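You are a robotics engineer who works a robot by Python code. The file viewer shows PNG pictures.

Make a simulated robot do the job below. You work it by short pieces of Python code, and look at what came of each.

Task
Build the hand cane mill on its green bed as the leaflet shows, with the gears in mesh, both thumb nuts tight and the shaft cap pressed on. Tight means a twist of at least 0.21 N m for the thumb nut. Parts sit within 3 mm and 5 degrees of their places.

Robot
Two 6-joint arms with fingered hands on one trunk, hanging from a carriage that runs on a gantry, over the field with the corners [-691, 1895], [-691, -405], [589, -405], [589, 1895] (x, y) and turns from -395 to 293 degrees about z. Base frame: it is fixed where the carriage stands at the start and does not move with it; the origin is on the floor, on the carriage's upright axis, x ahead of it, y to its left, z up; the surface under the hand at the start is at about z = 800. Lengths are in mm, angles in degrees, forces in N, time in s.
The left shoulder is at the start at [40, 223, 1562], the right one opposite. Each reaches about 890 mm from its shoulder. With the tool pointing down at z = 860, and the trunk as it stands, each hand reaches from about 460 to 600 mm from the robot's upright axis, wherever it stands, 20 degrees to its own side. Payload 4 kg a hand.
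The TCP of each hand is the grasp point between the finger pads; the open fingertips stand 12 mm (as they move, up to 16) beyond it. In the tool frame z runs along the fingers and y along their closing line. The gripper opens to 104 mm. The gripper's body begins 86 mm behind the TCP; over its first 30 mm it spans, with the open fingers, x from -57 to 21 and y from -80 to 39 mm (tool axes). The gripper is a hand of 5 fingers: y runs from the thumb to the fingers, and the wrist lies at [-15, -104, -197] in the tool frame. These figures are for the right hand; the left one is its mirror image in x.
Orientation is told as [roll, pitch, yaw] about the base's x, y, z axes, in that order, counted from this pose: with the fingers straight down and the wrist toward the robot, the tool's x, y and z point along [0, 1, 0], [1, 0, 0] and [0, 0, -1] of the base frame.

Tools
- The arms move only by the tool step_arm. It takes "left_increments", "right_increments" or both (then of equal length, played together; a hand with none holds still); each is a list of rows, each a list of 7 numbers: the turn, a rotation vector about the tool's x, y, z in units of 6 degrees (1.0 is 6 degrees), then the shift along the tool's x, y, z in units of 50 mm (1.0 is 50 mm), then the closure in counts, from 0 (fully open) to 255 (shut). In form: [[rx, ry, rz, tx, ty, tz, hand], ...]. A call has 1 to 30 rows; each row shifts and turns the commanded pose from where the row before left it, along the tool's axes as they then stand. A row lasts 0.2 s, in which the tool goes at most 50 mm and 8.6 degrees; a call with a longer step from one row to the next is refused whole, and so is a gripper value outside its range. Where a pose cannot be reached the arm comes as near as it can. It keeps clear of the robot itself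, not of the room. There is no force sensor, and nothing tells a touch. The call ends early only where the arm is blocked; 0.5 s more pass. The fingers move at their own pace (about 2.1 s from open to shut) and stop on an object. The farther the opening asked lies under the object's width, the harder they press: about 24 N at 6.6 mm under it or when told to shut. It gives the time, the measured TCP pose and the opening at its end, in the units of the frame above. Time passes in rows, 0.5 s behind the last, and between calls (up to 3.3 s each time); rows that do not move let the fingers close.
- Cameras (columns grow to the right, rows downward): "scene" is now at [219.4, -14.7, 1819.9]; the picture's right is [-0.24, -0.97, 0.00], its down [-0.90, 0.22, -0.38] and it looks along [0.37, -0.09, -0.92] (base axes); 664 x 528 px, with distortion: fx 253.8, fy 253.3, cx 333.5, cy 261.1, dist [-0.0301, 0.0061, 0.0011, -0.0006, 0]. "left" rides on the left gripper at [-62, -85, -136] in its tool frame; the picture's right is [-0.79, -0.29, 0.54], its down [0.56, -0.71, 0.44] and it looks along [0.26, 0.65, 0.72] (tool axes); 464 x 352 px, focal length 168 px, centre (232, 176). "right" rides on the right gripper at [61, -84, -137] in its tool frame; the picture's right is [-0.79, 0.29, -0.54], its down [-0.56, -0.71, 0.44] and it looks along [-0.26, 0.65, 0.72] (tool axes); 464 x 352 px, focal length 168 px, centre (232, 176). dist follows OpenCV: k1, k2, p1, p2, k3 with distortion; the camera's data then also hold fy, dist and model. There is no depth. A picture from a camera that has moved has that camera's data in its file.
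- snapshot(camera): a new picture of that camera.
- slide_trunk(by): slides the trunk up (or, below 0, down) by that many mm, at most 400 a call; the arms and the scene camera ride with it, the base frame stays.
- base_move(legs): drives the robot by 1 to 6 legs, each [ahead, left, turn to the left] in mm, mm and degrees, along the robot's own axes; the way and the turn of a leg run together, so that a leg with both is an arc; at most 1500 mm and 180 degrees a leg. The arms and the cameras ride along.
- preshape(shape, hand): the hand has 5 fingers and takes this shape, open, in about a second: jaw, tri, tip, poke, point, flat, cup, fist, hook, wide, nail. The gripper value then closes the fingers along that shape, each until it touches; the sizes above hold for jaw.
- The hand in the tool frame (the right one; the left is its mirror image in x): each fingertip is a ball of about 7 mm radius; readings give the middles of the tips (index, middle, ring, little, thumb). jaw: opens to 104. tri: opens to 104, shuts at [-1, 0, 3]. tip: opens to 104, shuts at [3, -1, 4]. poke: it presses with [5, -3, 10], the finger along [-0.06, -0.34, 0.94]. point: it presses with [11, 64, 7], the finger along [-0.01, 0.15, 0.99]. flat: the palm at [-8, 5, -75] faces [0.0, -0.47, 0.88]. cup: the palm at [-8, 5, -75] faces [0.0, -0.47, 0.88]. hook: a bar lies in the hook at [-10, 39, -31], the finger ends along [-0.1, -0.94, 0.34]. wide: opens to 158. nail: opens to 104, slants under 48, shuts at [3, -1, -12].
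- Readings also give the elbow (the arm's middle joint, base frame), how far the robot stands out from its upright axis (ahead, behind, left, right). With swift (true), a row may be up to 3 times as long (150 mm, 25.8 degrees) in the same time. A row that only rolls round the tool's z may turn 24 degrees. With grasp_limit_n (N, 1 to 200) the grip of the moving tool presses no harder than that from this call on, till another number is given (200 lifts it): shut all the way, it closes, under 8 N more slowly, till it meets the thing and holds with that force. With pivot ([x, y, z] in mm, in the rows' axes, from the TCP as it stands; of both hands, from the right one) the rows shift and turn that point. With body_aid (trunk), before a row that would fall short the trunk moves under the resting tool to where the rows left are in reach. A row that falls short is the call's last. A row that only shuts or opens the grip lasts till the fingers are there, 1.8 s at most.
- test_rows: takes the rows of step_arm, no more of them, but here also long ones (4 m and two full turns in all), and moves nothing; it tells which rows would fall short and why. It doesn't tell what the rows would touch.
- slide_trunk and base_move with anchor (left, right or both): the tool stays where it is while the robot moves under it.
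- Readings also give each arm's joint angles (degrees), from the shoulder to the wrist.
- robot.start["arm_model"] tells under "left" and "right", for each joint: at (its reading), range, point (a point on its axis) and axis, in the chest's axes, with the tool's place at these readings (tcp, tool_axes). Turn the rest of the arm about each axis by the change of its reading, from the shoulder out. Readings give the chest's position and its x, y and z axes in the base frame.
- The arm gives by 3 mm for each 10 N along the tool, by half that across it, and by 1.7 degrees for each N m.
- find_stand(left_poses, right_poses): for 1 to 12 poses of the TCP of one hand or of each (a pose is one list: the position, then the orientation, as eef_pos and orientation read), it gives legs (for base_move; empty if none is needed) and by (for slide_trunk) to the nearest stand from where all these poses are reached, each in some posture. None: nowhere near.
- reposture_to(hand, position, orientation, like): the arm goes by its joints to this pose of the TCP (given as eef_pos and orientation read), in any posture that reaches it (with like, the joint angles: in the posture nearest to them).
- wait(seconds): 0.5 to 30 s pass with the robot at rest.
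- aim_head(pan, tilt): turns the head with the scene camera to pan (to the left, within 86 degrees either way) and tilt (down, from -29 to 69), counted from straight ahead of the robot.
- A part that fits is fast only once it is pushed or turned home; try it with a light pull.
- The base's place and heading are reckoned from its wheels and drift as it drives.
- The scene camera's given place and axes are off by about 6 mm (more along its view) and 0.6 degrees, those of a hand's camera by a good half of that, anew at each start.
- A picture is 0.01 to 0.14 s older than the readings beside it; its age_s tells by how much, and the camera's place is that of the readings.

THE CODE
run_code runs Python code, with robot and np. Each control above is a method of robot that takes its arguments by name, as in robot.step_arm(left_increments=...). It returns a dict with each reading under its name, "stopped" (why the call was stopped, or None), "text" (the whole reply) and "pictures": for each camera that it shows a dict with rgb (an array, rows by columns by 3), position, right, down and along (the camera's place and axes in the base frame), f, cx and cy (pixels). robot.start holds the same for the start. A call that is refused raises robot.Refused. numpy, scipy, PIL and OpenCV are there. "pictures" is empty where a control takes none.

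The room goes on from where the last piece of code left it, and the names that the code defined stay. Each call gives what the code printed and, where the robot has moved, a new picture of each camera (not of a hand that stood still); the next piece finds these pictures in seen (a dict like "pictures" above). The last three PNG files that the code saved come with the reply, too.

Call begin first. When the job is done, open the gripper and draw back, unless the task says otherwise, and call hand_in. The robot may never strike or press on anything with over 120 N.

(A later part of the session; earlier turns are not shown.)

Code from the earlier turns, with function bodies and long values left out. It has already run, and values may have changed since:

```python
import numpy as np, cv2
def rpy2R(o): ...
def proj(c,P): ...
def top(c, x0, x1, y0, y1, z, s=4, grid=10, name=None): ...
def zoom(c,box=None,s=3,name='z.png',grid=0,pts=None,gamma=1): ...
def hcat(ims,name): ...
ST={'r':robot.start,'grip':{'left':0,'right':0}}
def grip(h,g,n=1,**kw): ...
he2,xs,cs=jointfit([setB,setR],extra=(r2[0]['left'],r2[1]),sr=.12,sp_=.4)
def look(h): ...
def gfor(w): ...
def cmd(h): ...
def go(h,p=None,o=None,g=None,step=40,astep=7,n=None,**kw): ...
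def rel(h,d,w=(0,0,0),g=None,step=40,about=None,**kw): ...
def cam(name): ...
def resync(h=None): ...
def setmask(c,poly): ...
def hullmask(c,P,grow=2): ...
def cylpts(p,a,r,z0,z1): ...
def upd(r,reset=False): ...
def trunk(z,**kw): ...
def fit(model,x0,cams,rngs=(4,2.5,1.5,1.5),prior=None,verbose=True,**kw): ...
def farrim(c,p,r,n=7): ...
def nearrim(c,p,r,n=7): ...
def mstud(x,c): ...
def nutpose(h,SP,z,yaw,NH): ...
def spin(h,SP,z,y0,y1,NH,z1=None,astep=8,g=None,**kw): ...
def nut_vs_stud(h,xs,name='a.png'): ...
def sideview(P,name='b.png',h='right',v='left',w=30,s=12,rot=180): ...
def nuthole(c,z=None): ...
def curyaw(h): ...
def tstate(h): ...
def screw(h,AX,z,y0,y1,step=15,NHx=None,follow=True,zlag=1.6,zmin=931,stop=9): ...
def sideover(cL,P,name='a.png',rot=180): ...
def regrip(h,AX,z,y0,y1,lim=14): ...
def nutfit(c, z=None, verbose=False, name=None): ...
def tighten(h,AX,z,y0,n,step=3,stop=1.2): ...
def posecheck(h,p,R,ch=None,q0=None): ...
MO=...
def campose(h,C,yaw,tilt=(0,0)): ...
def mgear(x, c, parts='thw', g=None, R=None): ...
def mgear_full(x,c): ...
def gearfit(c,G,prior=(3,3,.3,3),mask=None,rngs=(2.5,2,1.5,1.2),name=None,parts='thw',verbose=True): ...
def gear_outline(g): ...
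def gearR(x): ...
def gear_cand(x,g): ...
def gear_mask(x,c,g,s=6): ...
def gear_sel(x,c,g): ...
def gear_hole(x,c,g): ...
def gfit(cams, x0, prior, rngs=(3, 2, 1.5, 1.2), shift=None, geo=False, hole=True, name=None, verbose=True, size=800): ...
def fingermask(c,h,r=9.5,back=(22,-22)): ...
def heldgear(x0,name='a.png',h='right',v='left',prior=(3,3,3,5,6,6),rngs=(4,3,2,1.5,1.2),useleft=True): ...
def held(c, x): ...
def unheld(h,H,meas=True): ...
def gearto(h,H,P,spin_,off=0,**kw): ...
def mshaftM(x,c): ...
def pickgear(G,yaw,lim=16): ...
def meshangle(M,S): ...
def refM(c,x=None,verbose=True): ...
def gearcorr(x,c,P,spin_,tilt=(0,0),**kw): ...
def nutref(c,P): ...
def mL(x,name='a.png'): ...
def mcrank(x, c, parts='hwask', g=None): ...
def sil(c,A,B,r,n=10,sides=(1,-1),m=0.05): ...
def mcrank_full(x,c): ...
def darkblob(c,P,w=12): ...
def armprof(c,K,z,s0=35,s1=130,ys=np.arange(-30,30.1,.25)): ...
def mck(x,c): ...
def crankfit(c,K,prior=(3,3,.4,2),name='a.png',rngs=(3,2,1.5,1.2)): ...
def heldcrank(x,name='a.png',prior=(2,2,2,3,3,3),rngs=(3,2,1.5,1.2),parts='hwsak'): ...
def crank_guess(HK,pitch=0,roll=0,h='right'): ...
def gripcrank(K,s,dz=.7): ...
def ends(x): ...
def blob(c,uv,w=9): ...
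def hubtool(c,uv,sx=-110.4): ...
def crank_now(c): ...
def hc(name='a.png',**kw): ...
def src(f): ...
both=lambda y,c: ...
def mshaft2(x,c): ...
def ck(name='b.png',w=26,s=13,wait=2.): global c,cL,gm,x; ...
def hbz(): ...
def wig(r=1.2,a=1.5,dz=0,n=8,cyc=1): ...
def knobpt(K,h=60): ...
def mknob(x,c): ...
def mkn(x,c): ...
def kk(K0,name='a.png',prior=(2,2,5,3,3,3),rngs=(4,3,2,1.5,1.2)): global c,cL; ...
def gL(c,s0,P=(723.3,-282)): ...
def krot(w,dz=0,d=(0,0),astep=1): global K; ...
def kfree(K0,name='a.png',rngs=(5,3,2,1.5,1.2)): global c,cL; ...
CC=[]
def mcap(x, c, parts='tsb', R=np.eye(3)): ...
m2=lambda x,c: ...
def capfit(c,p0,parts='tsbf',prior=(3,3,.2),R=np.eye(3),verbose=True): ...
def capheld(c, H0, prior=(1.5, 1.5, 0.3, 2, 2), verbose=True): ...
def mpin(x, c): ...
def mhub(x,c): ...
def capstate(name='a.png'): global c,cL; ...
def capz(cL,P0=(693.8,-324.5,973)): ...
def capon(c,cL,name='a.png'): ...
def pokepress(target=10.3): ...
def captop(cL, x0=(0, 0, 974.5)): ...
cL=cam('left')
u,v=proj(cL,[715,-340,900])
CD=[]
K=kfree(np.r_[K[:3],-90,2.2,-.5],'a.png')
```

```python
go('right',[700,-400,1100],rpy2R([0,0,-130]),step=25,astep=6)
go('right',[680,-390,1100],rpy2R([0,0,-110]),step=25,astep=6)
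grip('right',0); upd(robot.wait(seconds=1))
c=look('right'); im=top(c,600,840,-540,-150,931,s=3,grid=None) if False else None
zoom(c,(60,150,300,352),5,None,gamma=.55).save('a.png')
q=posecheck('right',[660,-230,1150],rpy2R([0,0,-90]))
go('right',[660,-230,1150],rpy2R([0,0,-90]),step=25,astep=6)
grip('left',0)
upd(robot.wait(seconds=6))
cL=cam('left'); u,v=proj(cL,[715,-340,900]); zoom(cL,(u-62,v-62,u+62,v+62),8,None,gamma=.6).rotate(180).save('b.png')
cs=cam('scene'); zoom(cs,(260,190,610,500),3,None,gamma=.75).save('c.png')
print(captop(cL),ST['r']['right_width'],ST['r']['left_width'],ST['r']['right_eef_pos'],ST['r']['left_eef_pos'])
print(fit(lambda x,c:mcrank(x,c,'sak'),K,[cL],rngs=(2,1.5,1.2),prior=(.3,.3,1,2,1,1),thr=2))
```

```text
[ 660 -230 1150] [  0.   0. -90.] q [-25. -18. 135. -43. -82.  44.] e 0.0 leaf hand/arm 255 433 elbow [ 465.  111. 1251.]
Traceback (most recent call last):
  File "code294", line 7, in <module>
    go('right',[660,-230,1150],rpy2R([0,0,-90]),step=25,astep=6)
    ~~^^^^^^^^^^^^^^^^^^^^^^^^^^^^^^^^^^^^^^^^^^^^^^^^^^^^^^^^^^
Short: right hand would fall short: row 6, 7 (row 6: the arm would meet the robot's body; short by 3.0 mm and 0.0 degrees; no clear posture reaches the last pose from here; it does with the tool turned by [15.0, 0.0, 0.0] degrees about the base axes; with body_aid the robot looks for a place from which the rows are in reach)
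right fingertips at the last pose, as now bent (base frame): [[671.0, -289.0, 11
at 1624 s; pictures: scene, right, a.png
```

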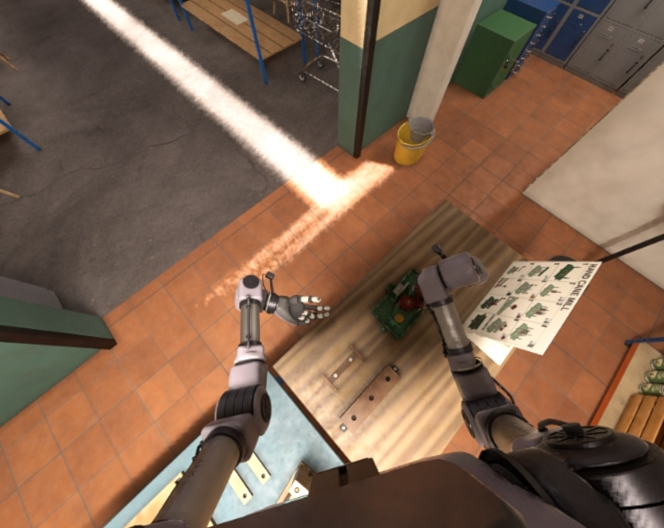

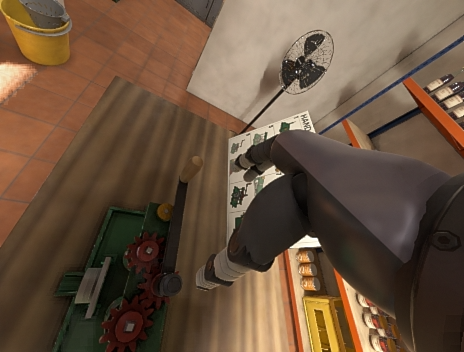

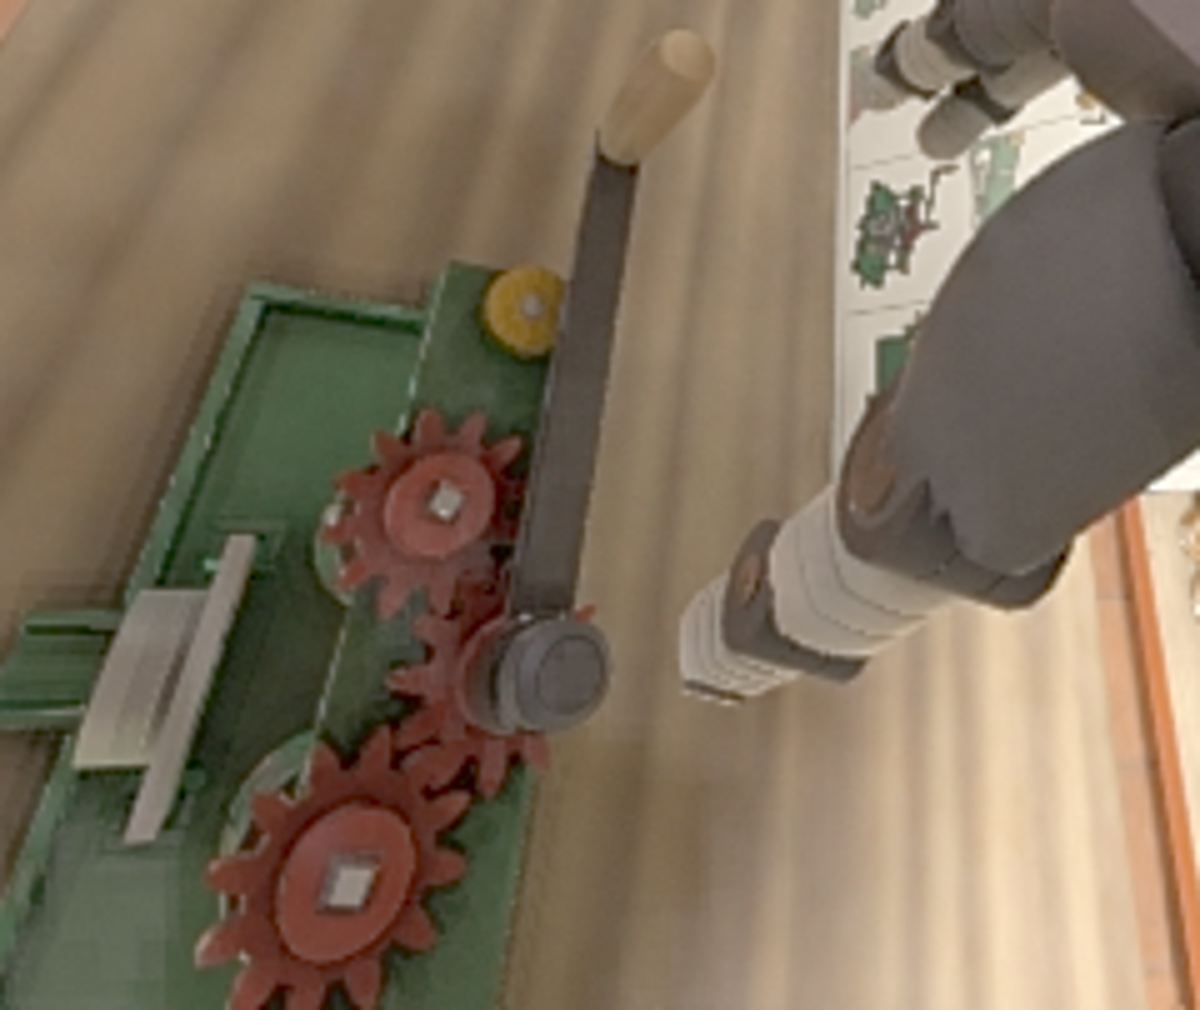

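```python
resync(); go('right',[740,-330,1150],rpy2R([0,0,-100]),step=25,astep=6)
upd(robot.wait(seconds=4)); cL=cam('left')
print(captop(cL), fit(lambda x,c:mcrank(x,c,'sak'),K,[cL],rngs=(2,1.5,1.2),prior=(.3,.3,1,2,1,1),thr=2))
u,v=proj(cL,[715,-340,900]); zoom(cL,(u-62,v-62,u+62,v+62),8,None,gamma=.6).rotate(180).save('b.png')
trunk(1615); grip('left',0); upd(robot.wait(seconds=3))
cs=cam('scene'); zoom(cs,(260,190,610,500),3,None,gamma=.75).save('c.png')
print(ST['r']['right_width'],ST['r']['left_width'],ST['r']['right_eef_pos'],ST['r']['left_eef_pos'])
```

```text
fit [ 693.03 -325.91  971.29  -90.12    2.72   -0.62] sd [0.27 0.26 0.27 0.19 0.18 0.64] n [80] med 0.14
974.1088450390481 [ 693.03 -325.91  971.29  -90.12    2.72   -0.62]
94.3 104.1 [738.5, -329.8, 1204.0] [907.4, -40.1, 1111.4]
at 1638 s; pictures: scene, right, left, b.png, c.png
```

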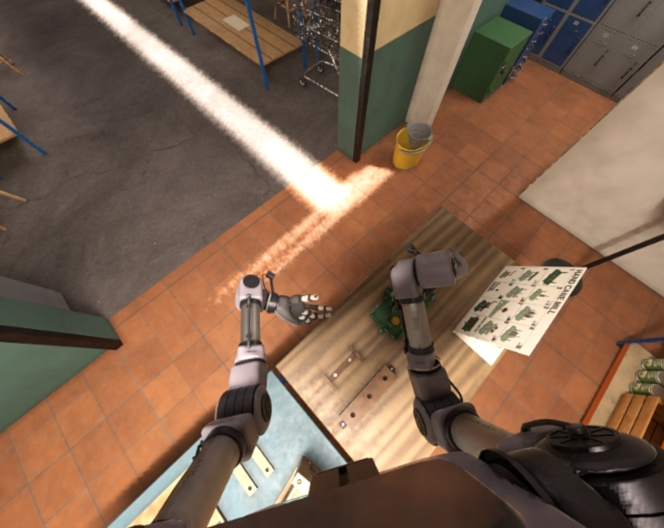

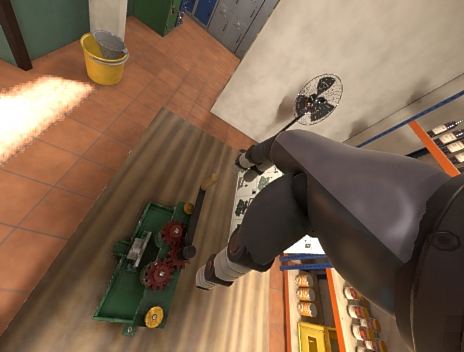

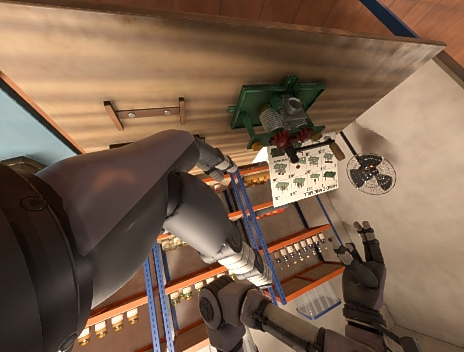

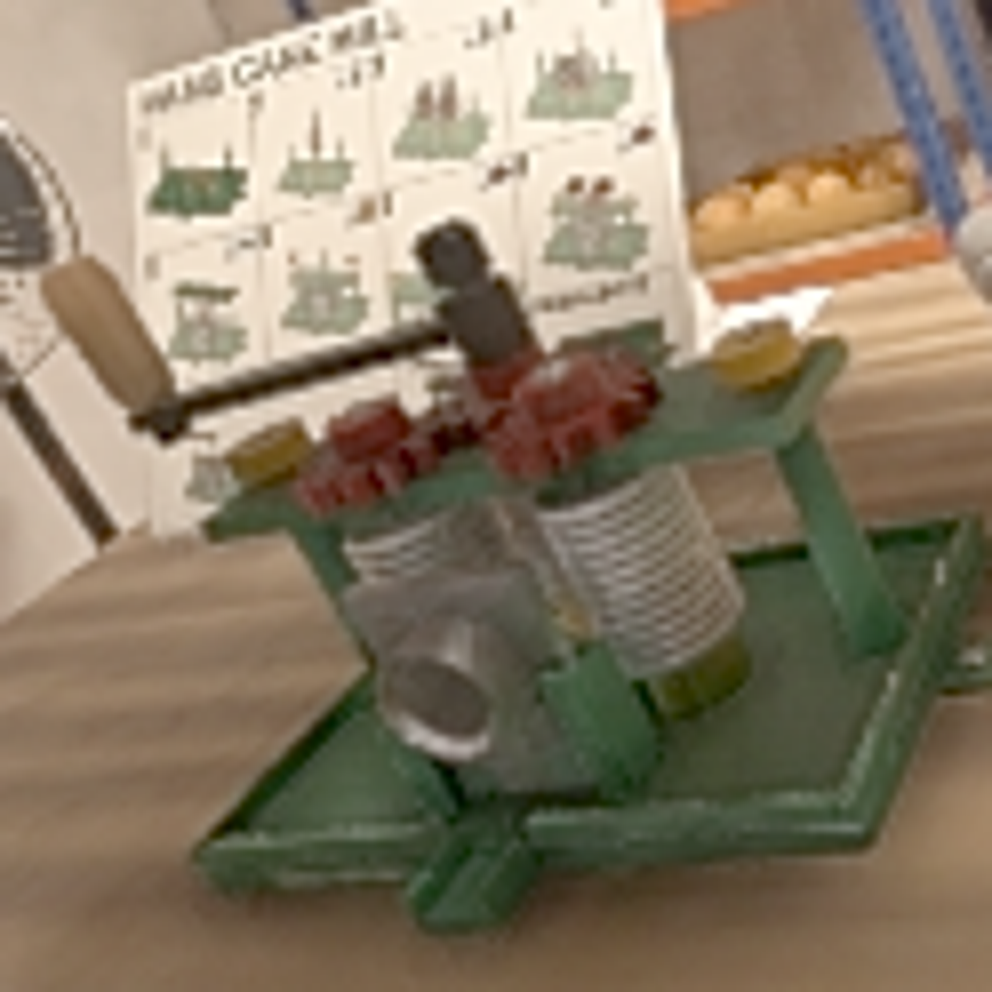

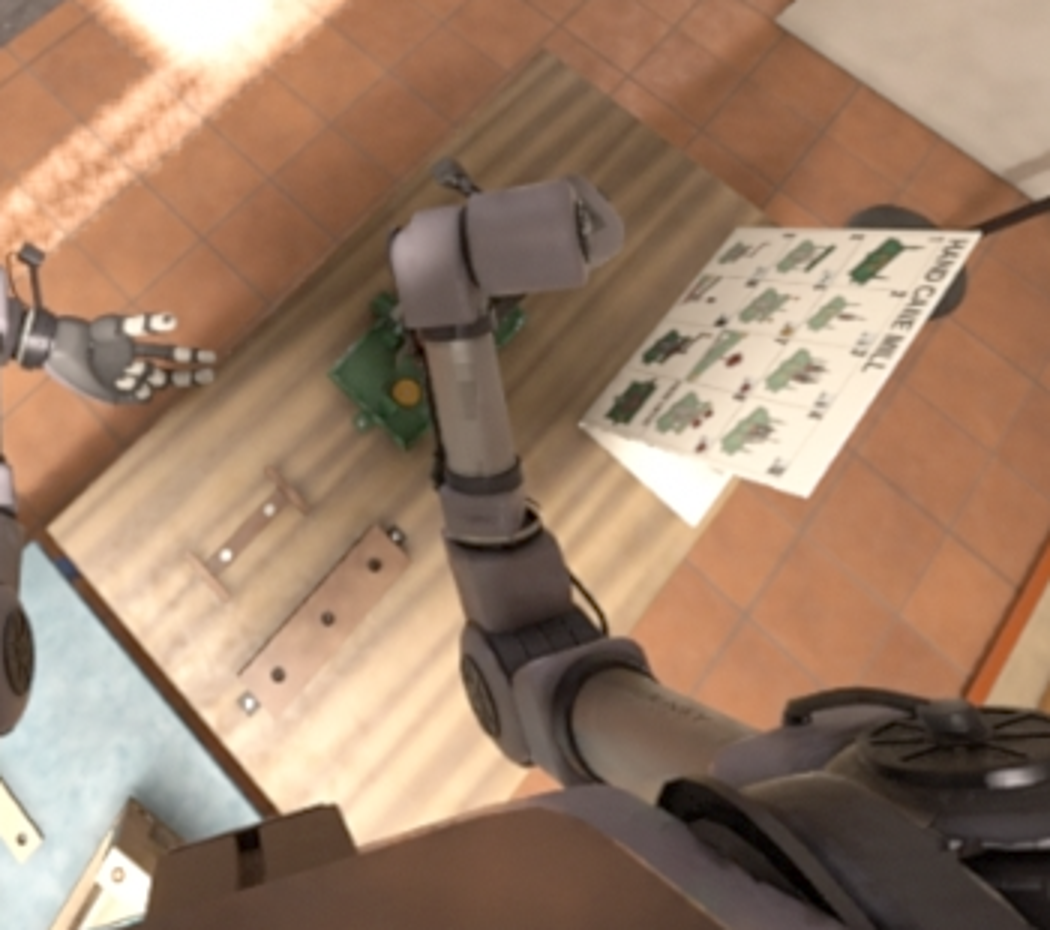

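Request:
hand_in()

```text
Handed in.
```

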